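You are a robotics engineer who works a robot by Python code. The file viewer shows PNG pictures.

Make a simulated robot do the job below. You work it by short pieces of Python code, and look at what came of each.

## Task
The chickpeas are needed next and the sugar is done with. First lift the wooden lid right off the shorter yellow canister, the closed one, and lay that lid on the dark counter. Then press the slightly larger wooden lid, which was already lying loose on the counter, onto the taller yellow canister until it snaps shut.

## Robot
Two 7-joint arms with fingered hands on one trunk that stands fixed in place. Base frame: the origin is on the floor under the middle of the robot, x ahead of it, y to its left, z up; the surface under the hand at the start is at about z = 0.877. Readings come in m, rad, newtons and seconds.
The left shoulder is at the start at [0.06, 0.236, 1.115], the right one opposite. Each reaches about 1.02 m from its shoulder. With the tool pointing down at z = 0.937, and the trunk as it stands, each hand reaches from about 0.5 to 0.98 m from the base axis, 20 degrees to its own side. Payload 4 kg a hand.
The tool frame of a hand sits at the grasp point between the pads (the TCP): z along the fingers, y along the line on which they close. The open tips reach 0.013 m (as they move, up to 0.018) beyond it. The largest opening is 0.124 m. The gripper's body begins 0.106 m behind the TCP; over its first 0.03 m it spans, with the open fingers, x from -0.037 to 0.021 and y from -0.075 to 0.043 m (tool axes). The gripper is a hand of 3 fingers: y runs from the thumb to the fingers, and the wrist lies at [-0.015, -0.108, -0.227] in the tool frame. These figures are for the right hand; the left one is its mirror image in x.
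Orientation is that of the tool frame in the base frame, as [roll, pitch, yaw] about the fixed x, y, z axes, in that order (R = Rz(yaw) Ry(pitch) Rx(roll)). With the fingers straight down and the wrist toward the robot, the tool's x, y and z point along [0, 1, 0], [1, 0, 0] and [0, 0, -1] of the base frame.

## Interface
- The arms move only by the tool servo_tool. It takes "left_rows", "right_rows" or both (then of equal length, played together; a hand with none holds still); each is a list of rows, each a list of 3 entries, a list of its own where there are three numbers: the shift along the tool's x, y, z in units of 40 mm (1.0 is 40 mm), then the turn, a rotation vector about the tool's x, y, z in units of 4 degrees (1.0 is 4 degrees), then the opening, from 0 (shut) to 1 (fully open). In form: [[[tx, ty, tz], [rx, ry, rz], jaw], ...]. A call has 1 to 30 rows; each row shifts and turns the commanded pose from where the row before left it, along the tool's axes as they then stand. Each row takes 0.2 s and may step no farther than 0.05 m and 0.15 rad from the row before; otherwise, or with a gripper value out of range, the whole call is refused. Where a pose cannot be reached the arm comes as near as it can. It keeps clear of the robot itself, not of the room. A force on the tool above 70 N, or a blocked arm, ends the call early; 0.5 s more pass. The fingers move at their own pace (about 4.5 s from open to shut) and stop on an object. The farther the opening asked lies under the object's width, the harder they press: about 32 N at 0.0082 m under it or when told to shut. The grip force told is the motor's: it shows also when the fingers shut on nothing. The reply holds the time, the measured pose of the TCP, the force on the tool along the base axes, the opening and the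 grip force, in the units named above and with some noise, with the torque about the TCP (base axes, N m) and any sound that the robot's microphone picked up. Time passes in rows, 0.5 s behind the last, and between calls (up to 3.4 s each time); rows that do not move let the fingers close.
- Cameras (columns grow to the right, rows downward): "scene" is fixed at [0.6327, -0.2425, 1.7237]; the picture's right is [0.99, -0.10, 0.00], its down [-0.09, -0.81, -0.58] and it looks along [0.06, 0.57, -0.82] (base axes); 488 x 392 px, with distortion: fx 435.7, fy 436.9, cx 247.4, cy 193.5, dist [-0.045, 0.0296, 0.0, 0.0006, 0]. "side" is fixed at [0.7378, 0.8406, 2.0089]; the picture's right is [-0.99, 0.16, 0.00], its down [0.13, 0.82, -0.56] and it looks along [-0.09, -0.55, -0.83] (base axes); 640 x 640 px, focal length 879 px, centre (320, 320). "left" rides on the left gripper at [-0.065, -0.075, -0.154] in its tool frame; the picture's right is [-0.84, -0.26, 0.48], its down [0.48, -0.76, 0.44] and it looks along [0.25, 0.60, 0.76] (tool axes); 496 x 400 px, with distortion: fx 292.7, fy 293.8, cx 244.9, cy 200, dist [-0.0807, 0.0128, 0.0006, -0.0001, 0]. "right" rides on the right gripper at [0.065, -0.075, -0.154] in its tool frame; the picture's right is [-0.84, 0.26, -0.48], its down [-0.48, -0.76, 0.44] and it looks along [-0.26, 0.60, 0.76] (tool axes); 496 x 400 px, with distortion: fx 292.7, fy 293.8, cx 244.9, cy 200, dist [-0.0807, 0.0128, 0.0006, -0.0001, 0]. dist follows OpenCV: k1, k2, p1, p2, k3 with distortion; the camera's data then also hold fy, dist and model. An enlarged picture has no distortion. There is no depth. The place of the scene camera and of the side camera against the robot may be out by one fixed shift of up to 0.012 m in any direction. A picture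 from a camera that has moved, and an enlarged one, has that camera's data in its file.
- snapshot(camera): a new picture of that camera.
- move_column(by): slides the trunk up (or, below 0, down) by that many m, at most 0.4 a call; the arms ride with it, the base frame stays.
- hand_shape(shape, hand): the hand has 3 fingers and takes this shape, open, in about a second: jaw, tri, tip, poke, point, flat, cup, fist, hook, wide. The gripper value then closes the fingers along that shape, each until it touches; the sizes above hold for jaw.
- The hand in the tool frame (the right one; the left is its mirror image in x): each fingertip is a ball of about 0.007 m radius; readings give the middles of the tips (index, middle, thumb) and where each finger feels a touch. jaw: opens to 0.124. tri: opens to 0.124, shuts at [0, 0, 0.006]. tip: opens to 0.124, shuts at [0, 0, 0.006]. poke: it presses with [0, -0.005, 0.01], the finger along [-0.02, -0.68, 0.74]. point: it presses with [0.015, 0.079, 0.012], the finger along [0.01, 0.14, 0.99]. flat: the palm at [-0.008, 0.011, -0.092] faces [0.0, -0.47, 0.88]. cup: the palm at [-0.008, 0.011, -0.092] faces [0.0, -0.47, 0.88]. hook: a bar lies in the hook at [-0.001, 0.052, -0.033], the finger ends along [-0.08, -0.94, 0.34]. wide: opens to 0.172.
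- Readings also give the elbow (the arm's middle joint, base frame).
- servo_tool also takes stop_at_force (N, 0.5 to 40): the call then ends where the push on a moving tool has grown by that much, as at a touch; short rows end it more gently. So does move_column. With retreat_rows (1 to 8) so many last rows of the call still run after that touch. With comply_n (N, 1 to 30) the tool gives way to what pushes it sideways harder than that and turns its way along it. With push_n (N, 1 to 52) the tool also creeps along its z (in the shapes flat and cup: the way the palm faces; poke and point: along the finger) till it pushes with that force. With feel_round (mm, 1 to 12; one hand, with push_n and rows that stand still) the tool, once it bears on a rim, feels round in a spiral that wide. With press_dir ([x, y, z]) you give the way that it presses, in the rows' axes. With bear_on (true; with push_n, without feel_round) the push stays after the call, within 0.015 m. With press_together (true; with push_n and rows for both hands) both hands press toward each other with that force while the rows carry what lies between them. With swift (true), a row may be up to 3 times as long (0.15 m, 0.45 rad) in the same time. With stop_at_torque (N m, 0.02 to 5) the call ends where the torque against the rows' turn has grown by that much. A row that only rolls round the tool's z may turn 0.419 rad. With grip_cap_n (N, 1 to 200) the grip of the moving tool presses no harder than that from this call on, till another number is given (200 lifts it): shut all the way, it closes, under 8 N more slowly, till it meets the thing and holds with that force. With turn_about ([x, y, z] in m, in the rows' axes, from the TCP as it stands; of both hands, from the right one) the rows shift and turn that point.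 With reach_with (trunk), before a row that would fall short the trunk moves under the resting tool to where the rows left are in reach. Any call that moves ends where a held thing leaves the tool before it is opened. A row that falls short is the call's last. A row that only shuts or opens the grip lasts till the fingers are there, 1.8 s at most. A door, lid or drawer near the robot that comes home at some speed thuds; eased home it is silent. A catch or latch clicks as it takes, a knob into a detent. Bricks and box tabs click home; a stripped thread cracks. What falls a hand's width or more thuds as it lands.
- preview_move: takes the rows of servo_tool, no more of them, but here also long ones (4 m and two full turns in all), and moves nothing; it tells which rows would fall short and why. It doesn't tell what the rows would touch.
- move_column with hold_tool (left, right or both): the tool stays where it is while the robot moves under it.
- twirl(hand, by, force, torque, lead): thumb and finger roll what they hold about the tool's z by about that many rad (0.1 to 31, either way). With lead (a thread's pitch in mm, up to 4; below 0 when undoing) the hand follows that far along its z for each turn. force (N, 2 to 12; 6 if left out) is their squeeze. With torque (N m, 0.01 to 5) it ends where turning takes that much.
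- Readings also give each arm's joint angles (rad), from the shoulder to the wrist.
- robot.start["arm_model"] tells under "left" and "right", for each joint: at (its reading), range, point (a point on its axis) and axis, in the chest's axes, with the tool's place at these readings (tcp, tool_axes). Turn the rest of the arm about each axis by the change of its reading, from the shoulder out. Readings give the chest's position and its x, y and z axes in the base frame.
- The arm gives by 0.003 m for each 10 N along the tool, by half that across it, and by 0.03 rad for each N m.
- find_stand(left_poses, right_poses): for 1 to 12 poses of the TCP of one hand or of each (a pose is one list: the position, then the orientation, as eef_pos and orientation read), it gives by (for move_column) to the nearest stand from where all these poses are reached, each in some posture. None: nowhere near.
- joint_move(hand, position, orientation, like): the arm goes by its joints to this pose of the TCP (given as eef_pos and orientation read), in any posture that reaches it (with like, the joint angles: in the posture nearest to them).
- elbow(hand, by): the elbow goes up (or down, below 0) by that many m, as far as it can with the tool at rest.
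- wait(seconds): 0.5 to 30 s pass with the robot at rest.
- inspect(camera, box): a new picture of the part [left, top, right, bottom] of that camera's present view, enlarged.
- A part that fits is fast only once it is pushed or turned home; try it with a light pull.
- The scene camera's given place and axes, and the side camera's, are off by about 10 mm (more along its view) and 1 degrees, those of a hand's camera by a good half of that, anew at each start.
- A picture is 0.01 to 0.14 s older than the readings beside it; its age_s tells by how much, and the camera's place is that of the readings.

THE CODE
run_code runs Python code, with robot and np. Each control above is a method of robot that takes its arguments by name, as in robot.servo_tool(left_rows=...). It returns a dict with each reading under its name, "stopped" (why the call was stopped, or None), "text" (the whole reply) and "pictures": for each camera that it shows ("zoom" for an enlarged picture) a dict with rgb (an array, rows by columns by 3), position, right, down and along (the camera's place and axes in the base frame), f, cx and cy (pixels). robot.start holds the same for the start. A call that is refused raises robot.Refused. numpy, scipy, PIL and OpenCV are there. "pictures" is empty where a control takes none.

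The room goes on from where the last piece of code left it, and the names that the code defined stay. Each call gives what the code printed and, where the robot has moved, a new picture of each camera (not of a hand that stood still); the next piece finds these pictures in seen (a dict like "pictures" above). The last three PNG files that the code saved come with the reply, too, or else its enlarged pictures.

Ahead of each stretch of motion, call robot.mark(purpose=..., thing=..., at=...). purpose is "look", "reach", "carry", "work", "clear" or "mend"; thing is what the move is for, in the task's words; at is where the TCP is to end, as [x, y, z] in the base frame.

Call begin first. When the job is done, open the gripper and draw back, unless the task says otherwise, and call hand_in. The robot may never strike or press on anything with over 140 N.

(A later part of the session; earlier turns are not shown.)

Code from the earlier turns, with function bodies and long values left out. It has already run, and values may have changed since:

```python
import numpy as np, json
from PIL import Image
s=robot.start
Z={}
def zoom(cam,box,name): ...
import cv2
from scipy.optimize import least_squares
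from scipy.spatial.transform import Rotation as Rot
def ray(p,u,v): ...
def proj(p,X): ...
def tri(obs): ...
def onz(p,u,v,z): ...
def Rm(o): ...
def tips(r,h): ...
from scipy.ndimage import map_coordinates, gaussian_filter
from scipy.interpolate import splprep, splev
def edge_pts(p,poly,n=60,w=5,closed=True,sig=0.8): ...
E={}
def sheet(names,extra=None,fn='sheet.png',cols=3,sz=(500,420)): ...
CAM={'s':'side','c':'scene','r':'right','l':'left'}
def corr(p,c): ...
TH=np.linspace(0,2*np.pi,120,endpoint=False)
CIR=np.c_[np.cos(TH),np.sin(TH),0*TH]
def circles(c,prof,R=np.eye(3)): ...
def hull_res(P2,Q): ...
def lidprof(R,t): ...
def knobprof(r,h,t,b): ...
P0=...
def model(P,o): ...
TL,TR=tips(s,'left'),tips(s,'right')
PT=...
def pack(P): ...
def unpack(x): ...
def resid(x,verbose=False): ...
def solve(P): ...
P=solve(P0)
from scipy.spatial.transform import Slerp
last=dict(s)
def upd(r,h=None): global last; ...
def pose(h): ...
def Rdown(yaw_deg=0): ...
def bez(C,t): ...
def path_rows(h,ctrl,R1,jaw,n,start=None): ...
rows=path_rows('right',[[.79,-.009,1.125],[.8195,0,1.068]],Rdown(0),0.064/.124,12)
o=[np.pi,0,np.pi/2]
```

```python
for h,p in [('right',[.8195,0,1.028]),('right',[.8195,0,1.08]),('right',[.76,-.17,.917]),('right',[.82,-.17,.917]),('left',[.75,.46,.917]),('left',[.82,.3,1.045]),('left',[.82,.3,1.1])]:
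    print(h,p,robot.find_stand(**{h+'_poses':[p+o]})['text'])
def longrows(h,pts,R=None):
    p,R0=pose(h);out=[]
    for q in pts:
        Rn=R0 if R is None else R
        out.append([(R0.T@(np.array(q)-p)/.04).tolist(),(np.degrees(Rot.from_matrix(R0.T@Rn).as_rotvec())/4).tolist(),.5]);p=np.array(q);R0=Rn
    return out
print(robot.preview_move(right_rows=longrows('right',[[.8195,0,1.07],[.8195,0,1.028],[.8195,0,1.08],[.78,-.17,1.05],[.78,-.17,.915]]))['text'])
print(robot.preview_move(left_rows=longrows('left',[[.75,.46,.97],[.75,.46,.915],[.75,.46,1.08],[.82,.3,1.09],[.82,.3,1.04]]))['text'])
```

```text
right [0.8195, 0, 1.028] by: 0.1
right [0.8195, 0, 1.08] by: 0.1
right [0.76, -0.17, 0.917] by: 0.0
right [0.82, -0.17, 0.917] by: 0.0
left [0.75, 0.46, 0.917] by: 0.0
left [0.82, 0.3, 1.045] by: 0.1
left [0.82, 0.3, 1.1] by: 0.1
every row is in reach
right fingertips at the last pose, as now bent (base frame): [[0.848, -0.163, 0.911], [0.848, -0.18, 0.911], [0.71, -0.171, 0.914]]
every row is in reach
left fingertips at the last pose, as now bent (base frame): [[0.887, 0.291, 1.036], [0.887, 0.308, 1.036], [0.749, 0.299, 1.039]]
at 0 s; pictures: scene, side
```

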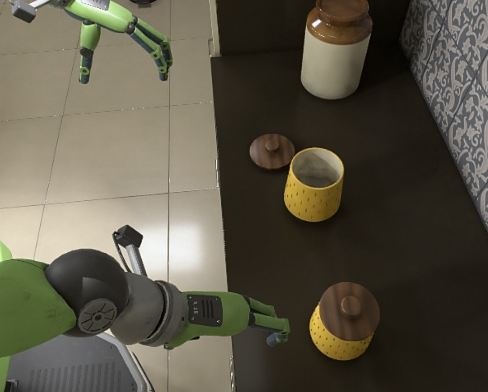

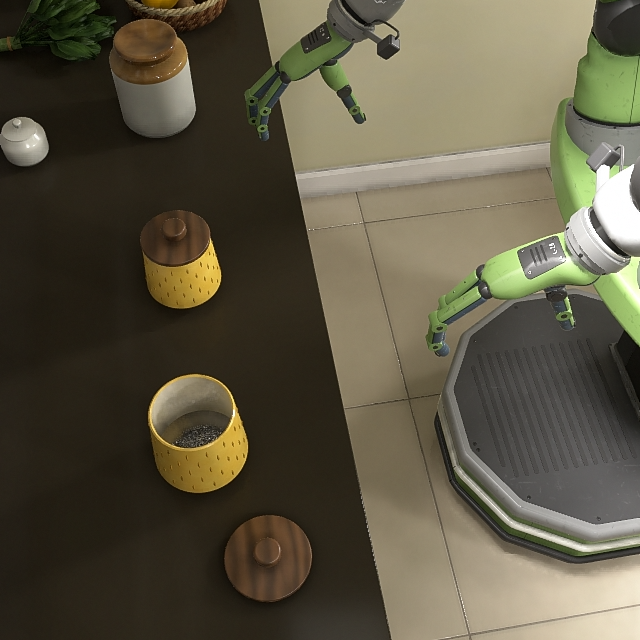

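```python
robot.mark(purpose='reach',thing='wooden lid on the shorter yellow canister',at=[.8195,0,1.028])
r=upd(robot.servo_tool(right_rows=rows),'right')
print(tips(last,'right'))
def zoom_at(cam,X,half,name,pic=None):
    p=pic or robot.snapshot(camera=cam)['pictures'][cam]
    u,v=proj(corr(p,P[cam]),X)[0];H,W=p['rgb'].shape[:2]
    b=[int(max(0,u-half)),int(max(0,v-half)),int(min(W,u+half)),int(min(H,v+half))]
    q=robot.inspect(camera=cam,box=b)['pictures']['zoom'];Z[name]=q
    Image.fromarray(q['rgb']).save(name+'.png');return q
def overlay(name,objs,fn=None):
    im=Z[name]['rgb'].copy();q=corr(Z[name],P[CAM[name[0]]])
    for o_ in objs:
        P2=proj(q,model(P,o_) if isinstance(o_,str) else o_)
        H=cv2.convexHull(np.round(P2*16).astype(np.int32));cv2.polylines(im,[H],True,(0,255,255),1,cv2.LINE_AA,4)
    Image.fromarray(im).save(fn or name+'.png')
zoom_at('right',P['sc'],95,'r_short2');overlay('r_short2',['slid','sknob'])
zoom_at('side',P['sc']+[0,0,.03],60,'s_short2')
zoom_at('scene',P['sc']+[0,0,.03],50,'c_short2')
for n in ['r_short2','s_short2','c_short2']: print(n,proj(corr(Z[n],P[CAM[n[0]]]),tips(last,'right')).round(1).tolist())
T2=tips(last,'right')
```

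```text
t: 3.9
right_eef_pos: [0.8185, -0.0011, 1.0677]
right_orientation: [-3.14, -0.001, 1.572]
right_contact_force: [-0.6, -1.0, 0.7]
right_ft_torque: [-0.02, 0.01, 0.02]
right_gripper_width: 0.0637
right_finger_force: 0.0
right_shape: jaw
right_fingertips: [[0.0085, 0.0392, 0.0049], [-0.0095, 0.0392, 0.0052], [-0.0004, -0.0401, 0.0061]]
right_joint angles: [-0.614, 0.986, -0.483, 1.026, -0.202, 0.691, 0.443]
right_elbow: [0.358, -0.1258, 1.3589]
right joints allow a turn about the tool's z of: [0.873, -1.222]
trunk travel left (down, up): [-0.478, 0.112]
chest position: [0.0024, 0.0007, 1.115]
[[ 0.85768188  0.00745213  1.06274608]
 [ 0.85770307 -0.01054755  1.06242808]
 [ 0.77839084 -0.00154224  1.06166348]]
r_short2 [[339.4, 38.0], [383.3, 63.4], [288.6, 301.2]]
s_short2 [[163.2, 296.1], [159.5, 245.8], [461.5, 235.4]]
c_short2 [[344.7, 144.9], [356.6, 187.0], [158.4, 186.3]]
at 4 s; pictures: scene, right, side, r_short2.png, s_short2.png, c_short2.png
```

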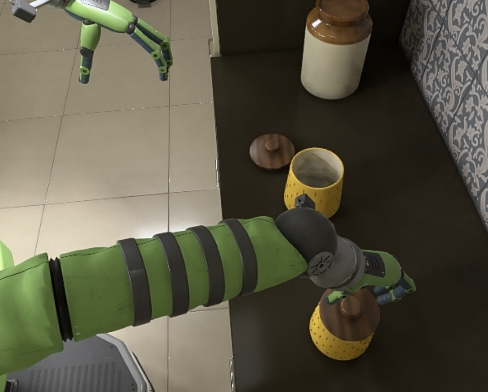

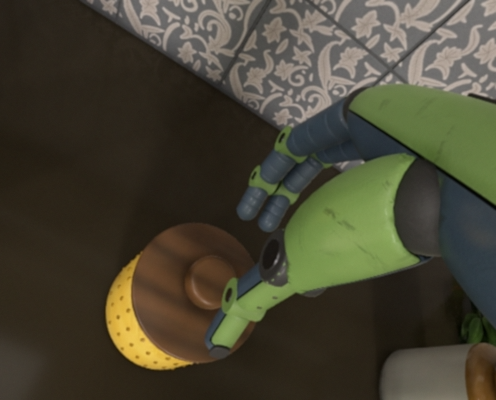

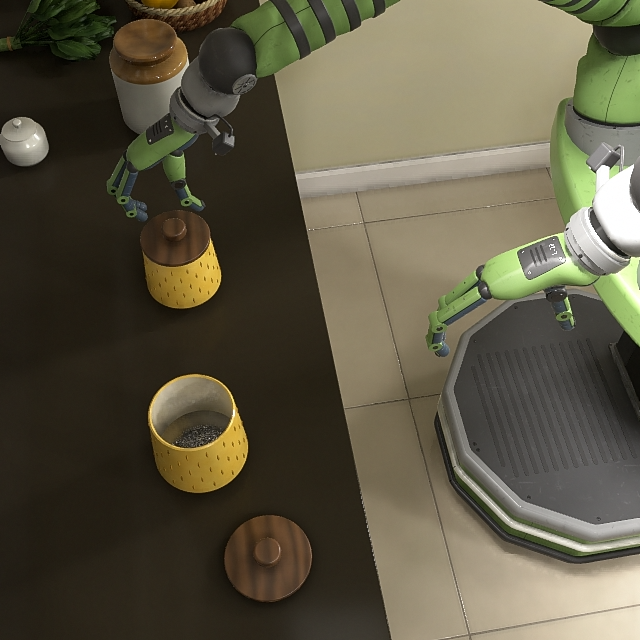

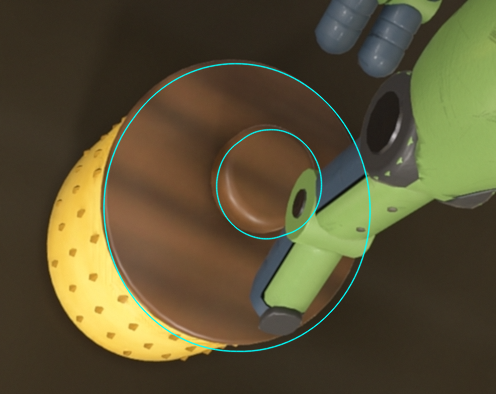

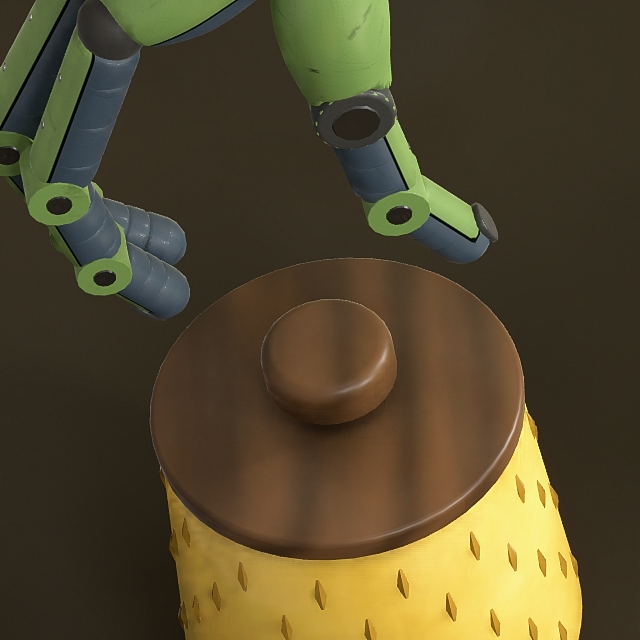

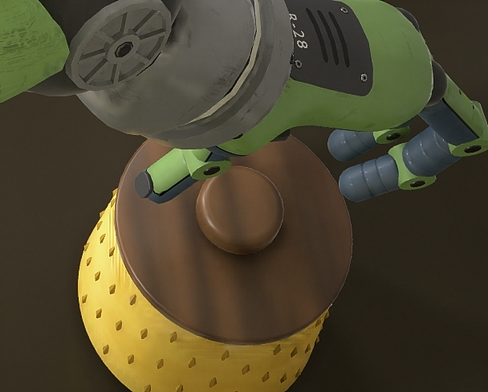

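```python
def auto_edges(name,o_,w=8,n=80,keep=None,Pm=None):
    q=corr(Z[name],P[CAM[name[0]]]);P2=proj(q,model(P,o_) if isinstance(o_,str) else o_)
    H=P2[cv2.convexHull(P2.astype(np.float32),returnPoints=False)[:,0]]
    H=H[np.linspace(0,len(H),20,endpoint=False).astype(int)]
    Q=edge_pts(Z[name],H,n=n,w=w)
    hh,ww=Z[name]['rgb'].shape[:2]
    ok=(Q[:,0]>3)&(Q[:,0]<ww-4)&(Q[:,1]>3)&(Q[:,1]<hh-4)
    if keep: ok&=np.array([keep(*a) for a in Q])
    return Q[ok]
E['r_short2','slid']=auto_edges('r_short2','slid',keep=lambda u,v:(u<245) or (v<125))
E['r_short2','sknob']=edge_pts(Z['r_short2'],[(305,141),(288,128),(262,124),(232,136),(214,165),(214,195),(232,222),(262,234),(280,232)],closed=False,n=25,w=3)
PT+= [('s_short2',T2[0],(162,292),0),('s_short2',T2[1],(159,241),0),('s_short2',T2[2],(463,235),1),('c_short2',T2[0],(345,144),0),('c_short2',T2[1],(356,185),0),('r_short2',T2[0],(335,35),0),('r_short2',T2[1],(378,58),0)]
P=solve(P)
C=lambda n:corr(Z[n],P[CAM[n[0]]])
p,R=pose('right')
for nm,obs in [('IP +y',[(C('s_short2'),398,215),(C('r_short2'),299,203)]),('IP both',[(C('s_short2'),398,215),(C('c_short2'),212,169)]),('MCP',[(C('s_short2'),357,125),(C('r_short2'),383,120)]),('nail',[(C('s_short2'),486,222),(C('r_short2'),281,320),(C('c_short2'),142,185)])]:
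    X,e=tri(obs);print(nm,(R.T@(X-p)).round(4),e)
zoom_at('left',P['sc']+[0,0,.03],70,'l_short2')
zoom_at('side',T2[2],30,'s_thumb')
sheet(['r_short2'],cols=1)
```

```text
s_short slid 0.44
s_short sknob 1.04
s_lid llid 0.43
s_lid lknob 0.7
s_tall rim_in 1.31
c_short slid 0.47
c_short sknob 0.58
c_tall rim_in 2.27
c_lid llid 0.26
c_lid lknob 0.8
r_short slid 0.71
r_short sknob 0.36
l_tall rim_in 0.31
l_lid llid 0.31
l_lid lknob 0.76
l_short slid 0.52
r_short2 slid 1.79
r_short2 sknob 0.53
s_rt [-0.5 -0.3]
s_rt [0.1 0.3]
s_lt [-1.  -0.1]
s_lt [-0.4 -0.2]
c_lt [ 0.4 -0.4]
c_lt [-1.2  0.6]
c_rt [-0.7 -0.4]
r_rt [-0.7 -1.4]
r_rt [-1.6 -0.3]
l_lt [-0.8 -0.3]
l_lt [ 1.1 -0.2]
s_short2 [0.7 0.4]
s_short2 [0.5 0.6]
s_short2 [-0.1 -0.5]
c_short2 [-0.3  0.2]
c_short2 [0.  0.6]
r_short2 [ 0.3 -0.4]
r_short2 [0.6 0.5]
side [-0.0097  0.0072 -0.0035 -0.0024  0.0065  0.0068] +- [2.8 2.1 1.9 1.9 2.3 1.6]
scene [ 0.0051  0.     -0.001  -0.003  -0.0224  0.0061] +- [1.7 1.9 1.1 2.4 2.1 1.4]
right [-0.0001  0.0044  0.0108  0.0042 -0.0036 -0.0034] +- [1.  0.7 0.9 2.  3.2 3.2]
left [-0.0007  0.0078  0.0139 -0.0035 -0.003  -0.0058] +- [1.2 0.9 1.  2.  2.2 1.5]
sc [0.8199 0.0002 1.0043] +- [0.3 0.4 1. ]
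sl [0.0513 0.0069] +- [0.1 0.4]
sk [0.0181 0.0226 0.0156 0.0041] +- [0.1 0.7 1.2 0.9]
lc [0.7498 0.4603 0.8931] +- [0.8 0.7 1.4]
ll [0.0567 0.0067] +- [0.1 0.6]
lk [0.018  0.0223 0.0149 0.0036] +- [0.1 0.8 1.5 1. ]
tc [0.82   0.3    1.0145] +- [0.5 0.4 1. ]
tr [0.0511] +- [0.1]
tipoff [0.0003 0.0001] +- [0.8 0.8]
IP +y [ 0.0114 -0.0251 -0.017 ] [0.0003, 0.0003]
IP both [ 0.0001 -0.022  -0.0058] [0.0023, 0.0023]
MCP [ 0.0164 -0.0192 -0.0579] [0.0, 0.0]
nail [-0.0005 -0.0467  0.0028] [0.0001, 0.0004, 0.0004]
at 4 s; pictures: l_short2.png, s_thumb.png, sheet.png
```

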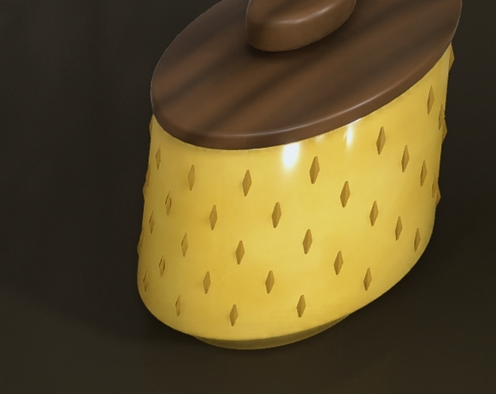

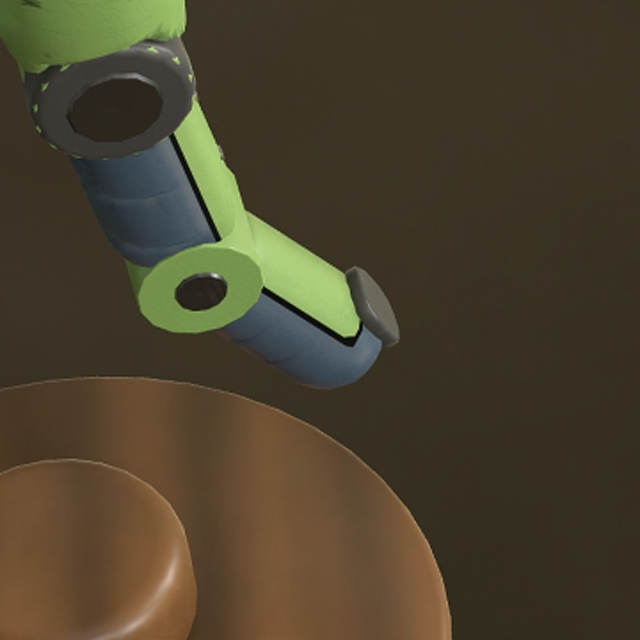

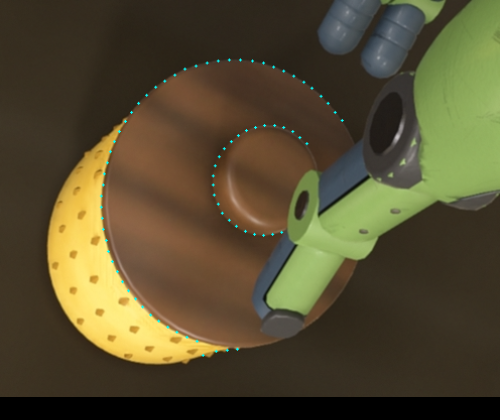

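```python
tgt=[.8160,.0006,1.0195]
robot.mark(purpose='reach',thing='wooden lid on the shorter yellow canister',at=tgt)
r=upd(robot.servo_tool(right_rows=path_rows('right',[[.8160,.0006,1.05],tgt],Rdown(0),.064/.124,7),stop_at_force=6),'right')
if r['stopped'] is None:
    r=upd(robot.servo_tool(right_rows=[[[0,0,0],[0,0,0],0.0]]),'right')
zoom_at('right',P['sc']+[0,0,.01],110,'r_g');overlay('r_g',['slid','sknob'])
zoom_at('side',P['sc']+[0,0,-.02],65,'s_g');overlay('s_g',['slid'])
zoom_at('scene',P['sc']+[0,0,0],50,'c_g');overlay('c_g',['slid'])
```

```text
t: 6.5
right_eef_pos: [0.8143, -0.0002, 1.0217]
right_orientation: [-3.14, -0.001, 1.572]
right_contact_force: [0.1, -0.7, 0.5]
right_ft_torque: [-0.01, -0.02, 0.02]
right_gripper_width: 0.0637
right_finger_force: 0.0
right_shape: jaw
right_fingertips: [[0.0085, 0.0392, 0.0049], [-0.0095, 0.0392, 0.0052], [-0.0004, -0.0401, 0.0061]]
right_joint angles: [-0.62, 1.014, -0.496, 1.108, -0.209, 0.588, 0.476]
right_elbow: [0.3602, -0.1185, 1.3504]
right joints allow a turn about the tool's z of: [1.047, -1.396]
trunk travel left (down, up): [-0.478, 0.112]
chest position: [0.0024, 0.0007, 1.115]
t: 8.8
right_eef_pos: [0.813, 0.0015, 1.0224]
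right_orientation: [-3.14, -0.001, 1.571]
right_contact_force: [-2.4, 0.4, 3.3]
right_mean force: [-0.41, 0.15, 1.51]
right_ft_torque: [-0.03, -0.04, -0.04]
right_gripper_width: 0.0323
right_finger_force: 32.1
right_shape: jaw
right_fingertips: [[0.0075, 0.0251, 0.0032], [-0.009, 0.0262, 0.0044], [-0.0013, -0.0189, 0.0078]]
right_touch: [[0.0059, 0.0217, 0.0047], [-0.0078, 0.0228, 0.0062], [-0.0001, -0.011, -0.001]]
right_joint angles: [-0.621, 1.014, -0.497, 1.11, -0.209, 0.588, 0.478]
right_elbow: [0.3603, -0.114, 1.3501]
right joints allow a turn about the tool's z of: [1.047, -1.396]
trunk travel left (down, up): [-0.478, 0.112]
chest position: [0.0009, 0.0016, 1.1151]
at 9 s; pictures: scene, right, side, r_g.png, s_g.png, c_g.png
```

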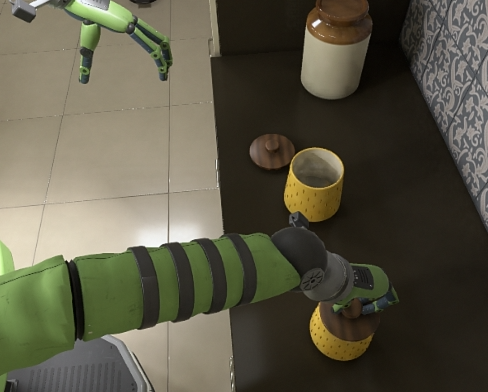

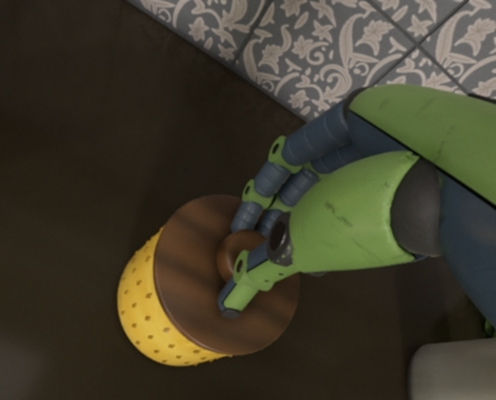

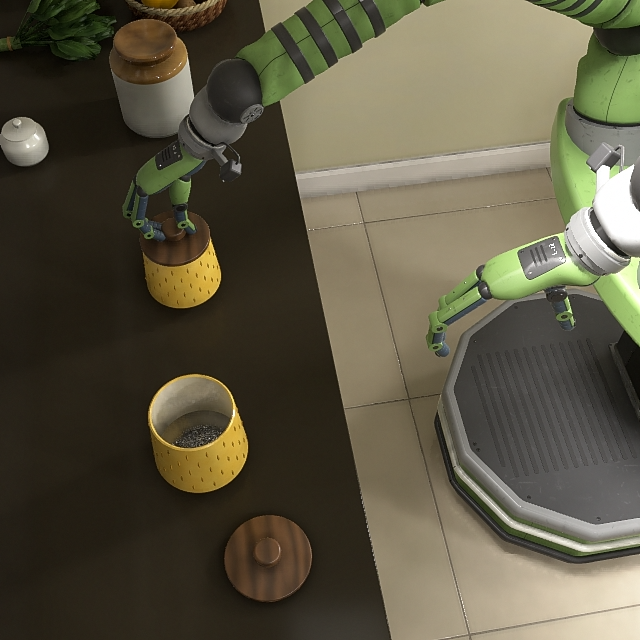

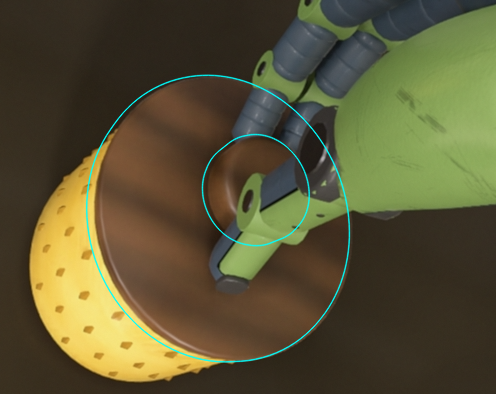

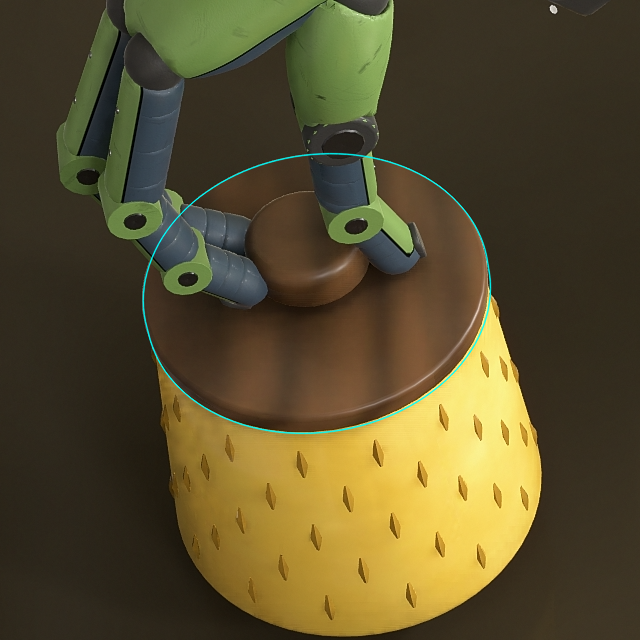

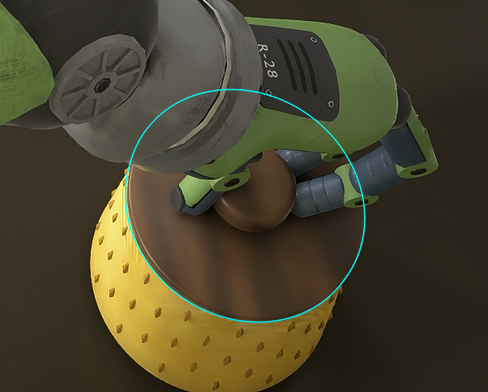

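```python
p,R=pose('right');pg=p.copy()
robot.mark(purpose='work',thing='wooden lid on the shorter yellow canister',at=(p+[0,0,.012]).tolist())
r=upd(robot.servo_tool(right_rows=[[[0,0,-.002/.04],[0,0,0],0.0]]*6+[[[0,0,0],[0,0,0],0.0]]*2,stop_at_force=30),'right')
zoom_at('left',P['sc']+[0,0,.0],70,'l_g');overlay('l_g',['slid'])
zoom_at('side',P['sc']+[0,0,-.02],65,'s_g2');overlay('s_g2',['slid'])
zoom_at('scene',P['sc']+[0,0,0],50,'c_g2');overlay('c_g2',['slid'])
```

```text
t: 10.8
right_eef_pos: [0.8163, 0.0011, 1.0327]
right_orientation: [-3.14, -0.001, 1.572]
right_contact_force: [-0.1, -1.3, 0.3]
right_mean force: [0.46, -0.14, -0.59]
right_ft_torque: [0.02, 0.0, 0.03]
right_gripper_width: 0.0304
right_finger_force: 22.3
right_shape: jaw
right_fingertips: [[0.0077, 0.0251, 0.0046], [-0.009, 0.0262, 0.0044], [0.0012, -0.0184, 0.0079]]
right_touch: [[0.0079, 0.0216, 0.0052], [-0.0071, 0.024, 0.0059], [0.0001, -0.01, -0.0001]]
right_joint angles: [-0.62, 1.007, -0.494, 1.091, -0.209, 0.613, 0.469]
right_elbow: [0.3617, -0.1208, 1.3523]
right joints allow a turn about the tool's z of: [1.047, -1.222]
trunk travel left (down, up): [-0.478, 0.112]
chest position: [0.002, 0.0019, 1.1147]
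heard: pop
at 11 s; pictures: scene, right, side, l_g.png, s_g2.png, c_g2.png
```

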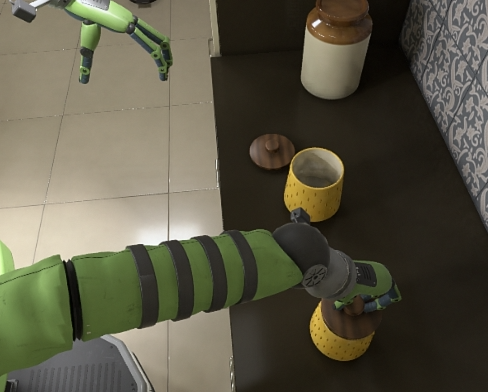

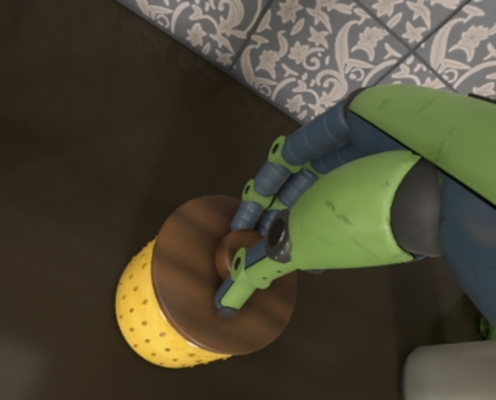

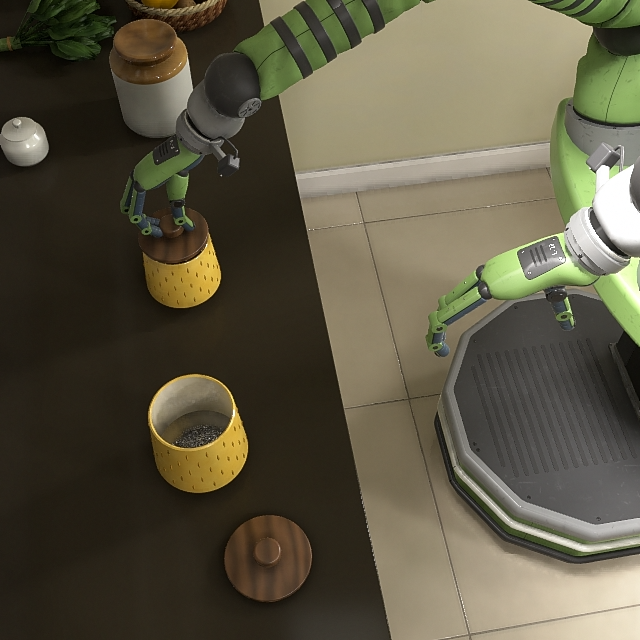

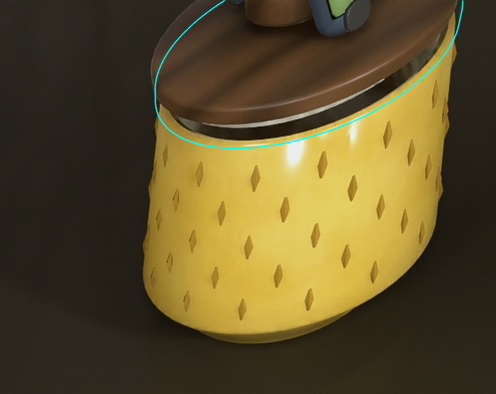

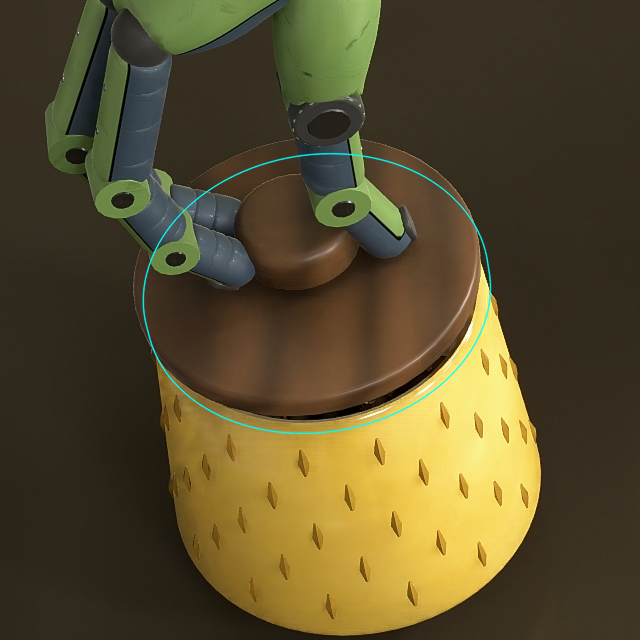

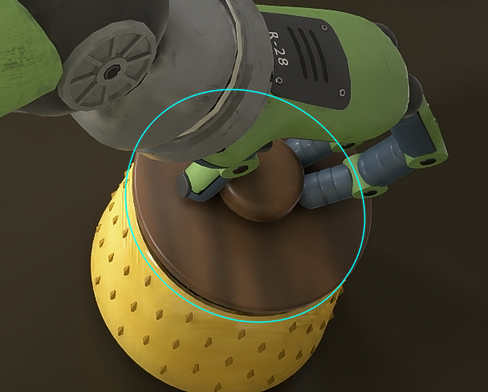

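```python
p,R=pose('right')
ctrl=[p+[0,0,.07],[.77,-.185,1.11],[.77,-.185,1.0],[.77,-.185,.924]]
pts=np.array([bez([p]+ctrl,t) for t in np.linspace(0,1,21)])
print(np.c_[np.linalg.norm(pts[:,:2]+[.005,0]-P['sc'][:2],axis=1),pts[:,2]-.035-.9975].round(3).tolist())
robot.mark(purpose='carry',thing='wooden lid of the shorter canister, to the dark counter',at=[.77,-.185,.911])
r=upd(robot.servo_tool(right_rows=path_rows('right',ctrl,Rdown(0),0.0,14)),'right')
if r['stopped'] is None:
    r=upd(robot.servo_tool(right_rows=[[[0,0,.0025/.04],[0,0,0],0.0]]*8,stop_at_force=3),'right')
p,R=pose('right')
zoom_at('right',p+[0,0,-.01],110,'r_p')
zoom_at('side',p+[0,0,-.01],55,'s_p')
```

```text
[[0.002, 0.0], [0.002, 0.013], [0.009, 0.024], [0.02, 0.033], [0.034, 0.04], [0.049, 0.044], [0.066, 0.046], [0.083, 0.046], [0.099, 0.043], [0.116, 0.039], [0.131, 0.032], [0.144, 0.023], [0.156, 0.012], [0.166, 0.0], [0.175, -0.014], [0.181, -0.028], [0.185, -0.044], [0.188, -0.06], [0.19, -0.077], [0.19, -0.093], [0.191, -0.109]]
t: 14.0
right_eef_pos: [0.7678, -0.1863, 0.9239]
right_orientation: [3.139, 0.003, 1.574]
right_contact_force: [0.3, -0.4, -0.8]
right_ft_torque: [0.0, 0.0, -0.02]
right_gripper_width: 0.0293
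right_finger_force: 22.1
right_shape: jaw
right_fingertips: [[0.0094, 0.026, 0.0046], [-0.009, 0.0262, 0.0044], [0.0002, -0.0198, 0.0074]]
right_touch: [[0.007, 0.0226, 0.0044], [-0.0066, 0.0232, 0.0063], [0.0011, -0.0103, -0.001]]
right_joint angles: [-0.393, 0.833, -0.473, 1.571, -0.236, 0.171, 0.272]
right_elbow: [0.3583, -0.2197, 1.3788]
right joints allow a turn about the tool's z of: [2.094, -1.92]
trunk travel left (down, up): [-0.478, 0.112]
chest position: [0.0024, -0.0002, 1.1143]
t: 16.0
right_eef_pos: [0.7704, -0.1866, 0.9124]
right_orientation: [3.132, 0.002, 1.573]
right_contact_force: [0.5, -0.2, 0.6]
right_ft_torque: [-0.06, -0.08, -0.01]
right_gripper_width: 0.0296
right_finger_force: 28.2
right_shape: jaw
right_fingertips: [[0.0091, 0.0249, 0.005], [-0.009, 0.0262, 0.0044], [0.0001, -0.0179, 0.0082]]
right_touch: [[0.0069, 0.0221, 0.0055], [-0.0062, 0.023, 0.0058], [0.0013, -0.0103, -0.0006]]
right_joint angles: [-0.384, 0.855, -0.473, 1.569, -0.232, 0.147, 0.274]
right_elbow: [0.3672, -0.2228, 1.3706]
right joints allow a turn about the tool's z of: [2.094, -1.92]
trunk travel left (down, up): [-0.478, 0.112]
chest position: [0.0022, -0.0002, 1.1143]
stopped in row 7 (right hand): the force on the tool changed by as much as was asked; the commanded pose now lies on the row's line, as far along as the tool got
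at 16 s; pictures: scene, right, side, r_p.png, s_p.png
```

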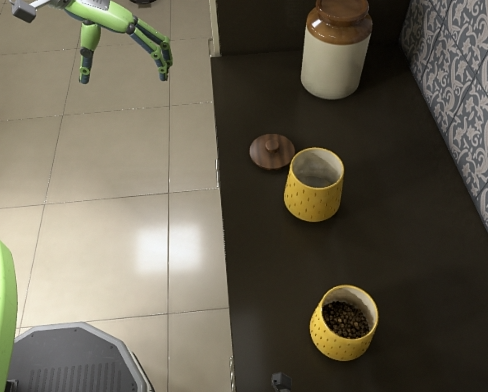

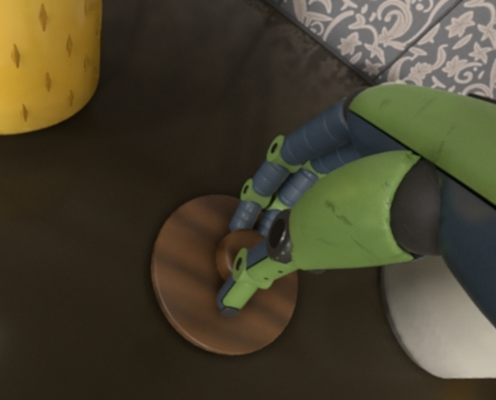

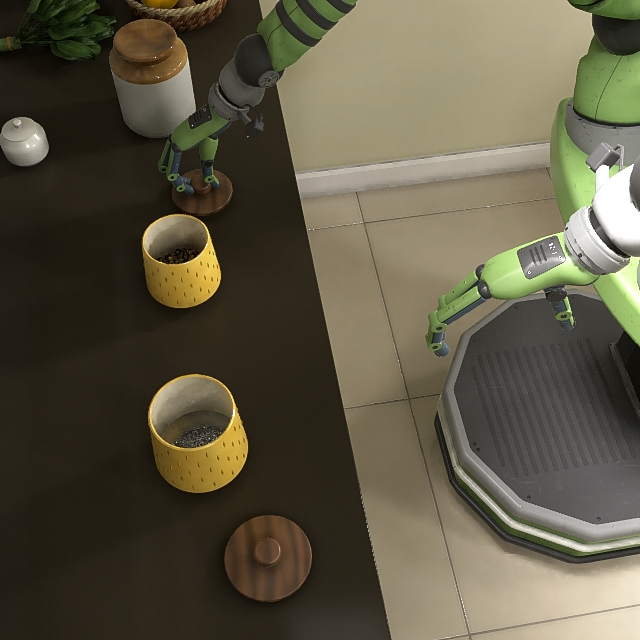

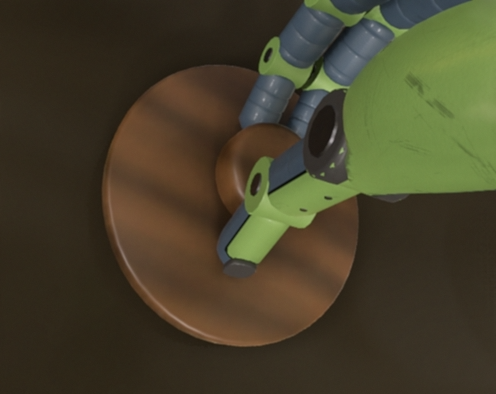

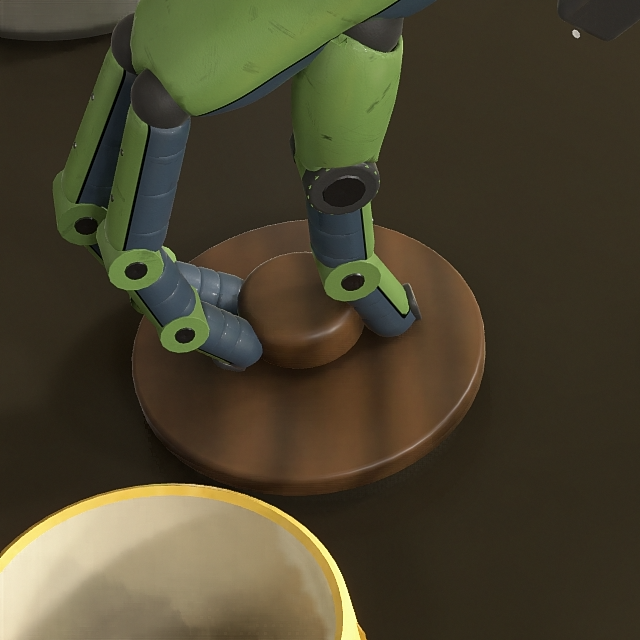

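```python
p,R=pose('right');J=.064/.124
robot.mark(purpose='clear',thing='wooden lid of the shorter canister',at=[.70,-.20,1.04])
rows=[[[0,0,0],[0,0,0],J]]+path_rows('right',[p+[0,0,.09],[.70,-.20,1.04]],None,J,8)
r=upd(robot.servo_tool(right_rows=rows),'right')
robot.mark(purpose='reach',thing='larger wooden lid lying loose on the counter',at=[.7445,.4603,.909])
rows=path_rows('left',[[.71,.45,1.14],[.7445,.4603,.955]],Rdown(0),J,15)
r=upd(robot.servo_tool(left_rows=rows),'left')
zoom_at('left',P['lc'],100,'l_lid2');overlay('l_lid2',['llid','lknob'])
zoom_at('side',P['lc']+[0,0,.03],60,'s_lid2')
zoom_at('scene',P['lc']+[0,0,.03],36,'c_lid2')
T3=tips(last,'left')
for n in ['l_lid2','s_lid2','c_lid2']: print(n,proj(C(n),T3).round(1).tolist())
```

```text
t: 19.3
right_eef_pos: [0.6976, -0.2002, 1.0406]
right_orientation: [3.135, 0.003, 1.572]
right_contact_force: [-0.3, -0.3, -0.6]
right_ft_torque: [-0.06, 0.03, -0.02]
right_gripper_width: 0.0638
right_finger_force: 0.1
right_shape: jaw
right_fingertips: [[0.008, 0.0386, 0.0052], [-0.0089, 0.039, 0.0047], [-0.0003, -0.0393, 0.0058]]
right_joint angles: [-0.574, 0.538, -0.585, 1.763, -0.291, 0.295, 0.284]
right_elbow: [0.2647, -0.248, 1.4569]
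right joints allow a turn about the tool's z of: [2.618, -2.618]
trunk travel left (down, up): [-0.478, 0.112]
chest position: [0.002, -0.0003, 1.1143]
t: 23.5
left_eef_pos: [0.7445, 0.4604, 0.9565]
left_orientation: [-3.139, 0.001, 1.573]
left_contact_force: [0.3, -1.2, 0.7]
left_ft_torque: [0.02, 0.0, 0.01]
left_gripper_width: 0.0638
left_finger_force: 0.0
left_shape: jaw
left_fingertips: [[-0.008, 0.0389, 0.0053], [0.0084, 0.0388, 0.0052], [0.0001, -0.0405, 0.0058]]
left_joint angles: [0.358, 0.63, 0.033, 1.459, -0.234, 0.34, -0.264]
left_elbow: [0.3105, 0.4241, 1.3643]
left joints allow a turn about the tool's z of: [1.396, -2.443]
trunk travel left (down, up): [-0.478, 0.112]
chest position: [0.0026, 0.0001, 1.115]
l_lid2 [[169.0, 52.4], [129.7, 74.7], [220.3, 298.9]]
s_lid2 [[170.7, 272.4], [179.4, 340.2], [513.4, 250.6]]
c_lid2 [[326.0, 161.2], [320.1, 133.6], [143.5, 164.0]]
at 24 s; pictures: scene, right, left, side, l_lid2.png, s_lid2.png, c_lid2.png
```

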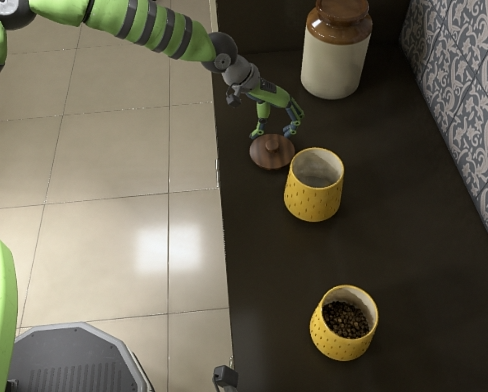

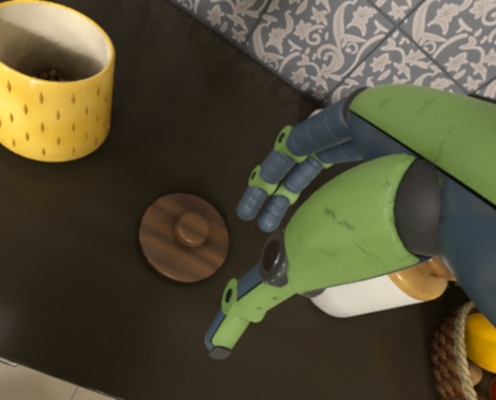

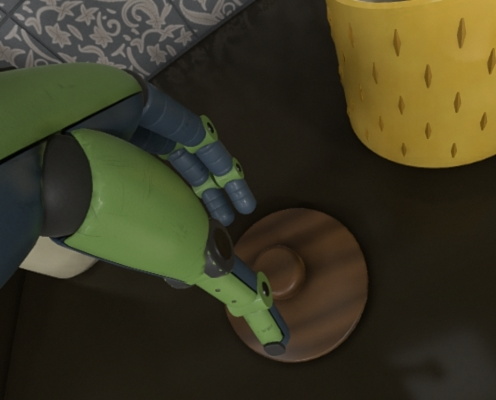

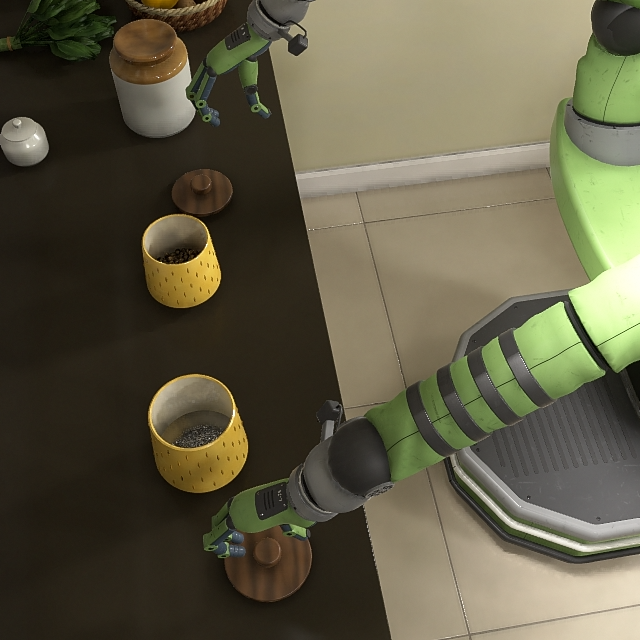

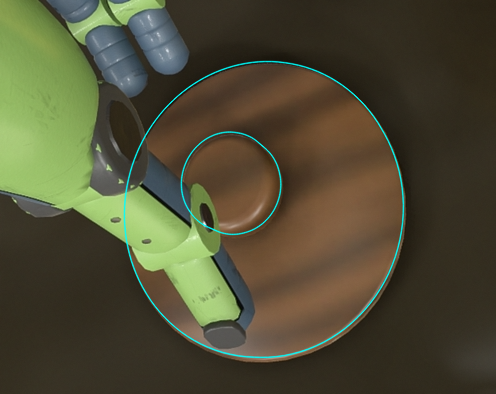

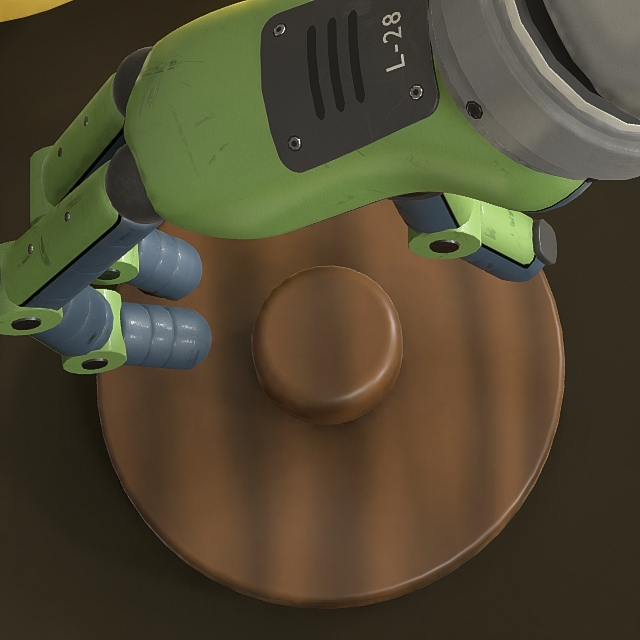

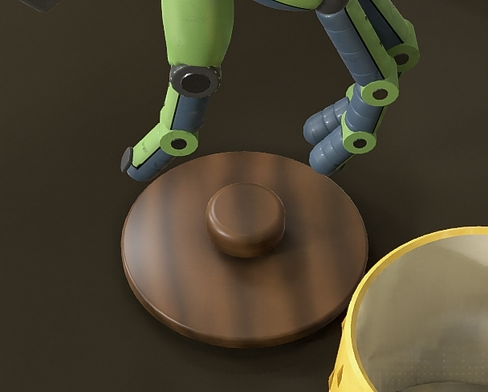

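```python
E['l_lid2','llid']=auto_edges('l_lid2','llid',keep=lambda u,v:(u>170) or (v>280))
PT+= [('s_lid2',T3[0],(171,268),0),('s_lid2',T3[1],(180,338),0),('s_lid2',T3[2],(513,251),1),('c_lid2',T3[0],(323,160),0),('c_lid2',T3[1],(317,132),0),('l_lid2',T3[0],(167,53),0),('l_lid2',T3[1],(126,76),0)]
import io,contextlib
with contextlib.redirect_stdout(io.StringIO()): P=solve(P)
print({k:P[k].round(4) for k in ['lc','ll','tc','tr','left']})
tgt=[P['lc'][0]-.0053,P['lc'][1],.9095]
robot.mark(purpose='reach',thing='larger wooden lid lying loose on the counter',at=tgt)
r=upd(robot.servo_tool(left_rows=path_rows('left',[tgt],Rdown(0),J,7),stop_at_force=6),'left')
if r['stopped'] is None:
    r=upd(robot.servo_tool(left_rows=[[[0,0,0],[0,0,0],0.0]]),'left')
zoom_at('left',P['lc']+[0,0,.0],110,'l_g');overlay('l_g',['llid','lknob'])
zoom_at('side',P['lc']+[0,0,0],60,'s_g');overlay('s_g',['llid'])
zoom_at('scene',P['lc']+[0,0,0.01],36,'c_g');overlay('c_g',['llid'])
```

```text
{'lc': array([0.7497, 0.4599, 0.8925]), 'll': array([0.0567, 0.0062]), 'tc': array([0.82  , 0.2999, 1.0142]), 'tr': array([0.0511]), 'left': array([-0.0009,  0.0069,  0.0149, -0.0051, -0.0016, -0.006 ])}
t: 26.1
left_eef_pos: [0.7442, 0.46, 0.9087]
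left_orientation: [-3.139, 0.001, 1.573]
left_contact_force: [0.1, -0.5, 0.5]
left_ft_torque: [0.01, -0.03, -0.03]
left_gripper_width: 0.0638
left_finger_force: 0.0
left_shape: jaw
left_fingertips: [[-0.008, 0.0389, 0.0053], [0.0084, 0.0388, 0.0052], [0.0001, -0.0405, 0.0058]]
left_joint angles: [0.38, 0.693, 0.03, 1.478, -0.237, 0.255, -0.276]
left_elbow: [0.3217, 0.429, 1.3441]
left joints allow a turn about the tool's z of: [1.571, -2.443]
trunk travel left (down, up): [-0.478, 0.112]
chest position: [0.0027, 0.0001, 1.115]
t: 28.7
left_eef_pos: [0.7427, 0.4602, 0.9098]
left_orientation: [3.138, 0.0, 1.565]
left_contact_force: [-1.4, -0.6, 2.8]
left_mean force: [-0.49, -0.27, 2.34]
left_ft_torque: [0.01, 0.03, 0.05]
left_gripper_width: 0.0326
left_finger_force: 31.7
left_shape: jaw
left_fingertips: [[-0.0086, 0.0263, 0.0052], [0.0093, 0.0276, 0.0052], [0.001, -0.0177, 0.0081]]
left_touch: [[-0.0075, 0.0228, 0.0045], [0.0069, 0.0236, 0.0054], [0.0005, -0.0102, 0.0007]]
left_joint angles: [0.387, 0.689, 0.038, 1.48, -0.237, 0.253, -0.283]
left_elbow: [0.3256, 0.4315, 1.3432]
left joints allow a turn about the tool's z of: [1.571, -2.443]
trunk travel left (down, up): [-0.478, 0.112]
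chest position: [0.0024, -0.0001, 1.1151]
at 29 s; pictures: scene, left, side, l_g.png, s_g.png, c_g.png
```

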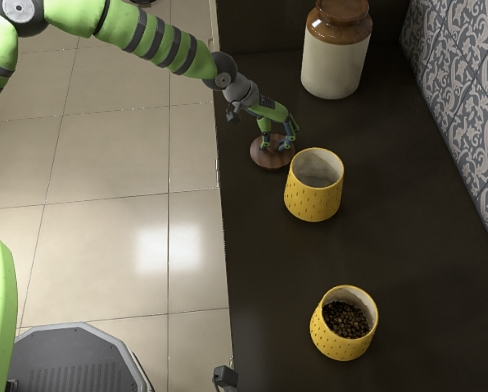

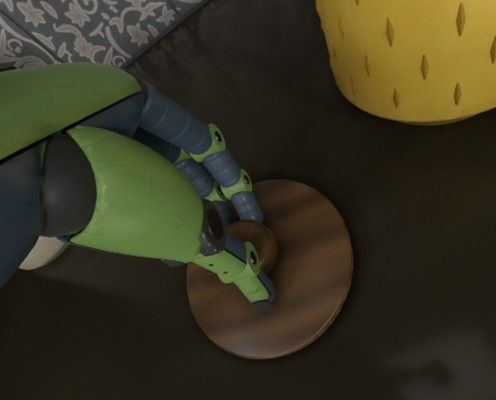

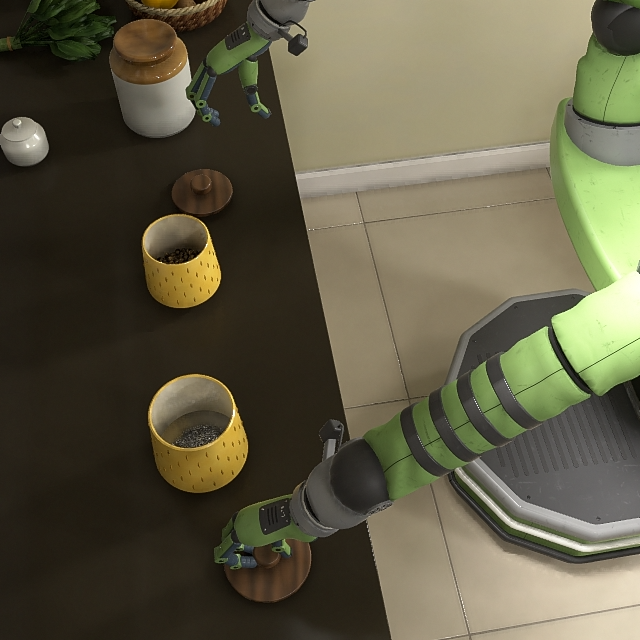

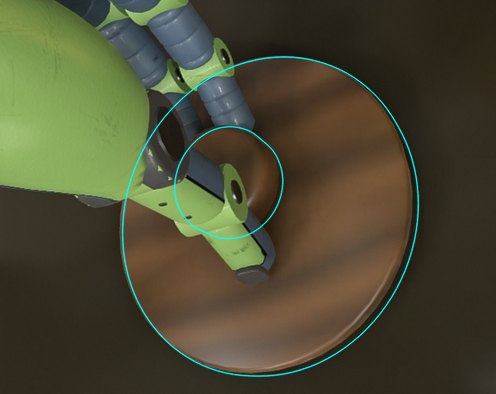

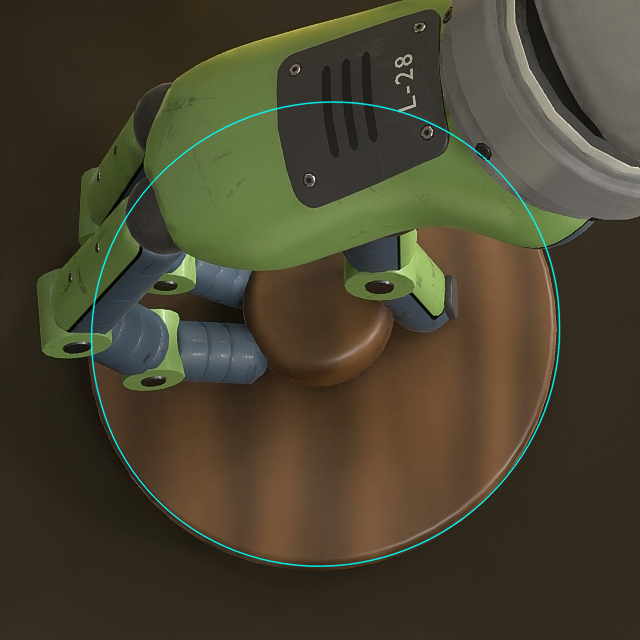

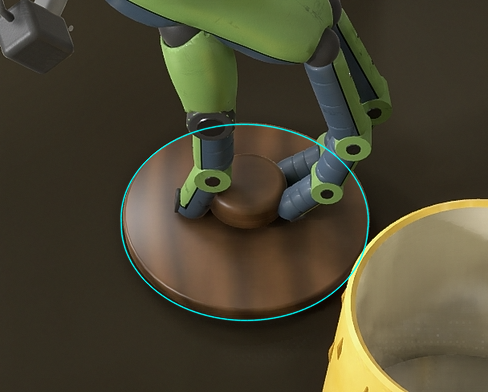

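```python
p,R=pose('left')
end=[.8132,.2999,1.062]
ctrl=[p+[0,0,.14],p+[0,0,.22],[.8132,.2999,1.125],end]
pts=np.array([bez([p]+ctrl,t) for t in np.linspace(0,1,21)])
cl=np.c_[np.linalg.norm(pts[:,:2]+[.007,0]-P['tc'][:2],axis=1),pts[:,2]-.033-1.0142]
print(cl.round(3).tolist())
assert all((d>.14) or (z>.012) for d,z in cl)
robot.mark(purpose='carry',thing='larger wooden lid, onto the taller yellow canister',at=[.8132,.2999,1.045])
r=upd(robot.servo_tool(left_rows=path_rows('left',ctrl,Rdown(0),0.0,16,start=(p,Rdown(0)))),'left')
p,R=pose('left')
lc=p+R@[0,.007,.017]
M=circles(lc,lidprof(*P['ll']))
zoom_at('left',lc,115,'l_h');overlay('l_h',[M,'rim_in'])
zoom_at('side',lc+[0,0,-.02],62,'s_h');overlay('s_h',[M,'rim_in'])
zoom_at('scene',lc+[0,0,-.01],38,'c_h');overlay('c_h',[M,'rim_in'])
```

```text
[[0.175, -0.137], [0.175, -0.11], [0.174, -0.085], [0.173, -0.062], [0.17, -0.041], [0.166, -0.021], [0.16, -0.004], [0.153, 0.011], [0.144, 0.024], [0.133, 0.035], [0.12, 0.043], [0.107, 0.05], [0.092, 0.054], [0.076, 0.056], [0.061, 0.057], [0.046, 0.055], [0.032, 0.05], [0.019, 0.044], [0.009, 0.036], [0.002, 0.027], [0.0, 0.015]]
t: 32.2
left_eef_pos: [0.8124, 0.2976, 1.0609]
left_orientation: [3.14, 0.002, 1.565]
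left_contact_force: [-0.3, 0.0, -0.7]
left_ft_torque: [-0.01, -0.03, 0.02]
left_gripper_width: 0.0299
left_finger_force: 32.0
left_shape: jaw
left_fingertips: [[-0.0092, 0.027, 0.005], [0.0106, 0.0275, 0.0047], [0.0016, -0.016, 0.0082]]
left_touch: [[-0.0069, 0.0239, 0.0052], [0.0082, 0.0246, 0.0057], [-0.0002, -0.0092, -0.0003]]
left_joint angles: [-0.047, 0.681, -0.113, 1.253, -0.363, 0.564, 0.103]
left_elbow: [0.3395, 0.3223, 1.3844]
left joints allow a turn about the tool's z of: [1.222, -1.571]
trunk travel left (down, up): [-0.478, 0.112]
chest position: [0.0029, -0.0004, 1.115]
at 32 s; pictures: scene, left, side, l_h.png, s_h.png, c_h.png
```

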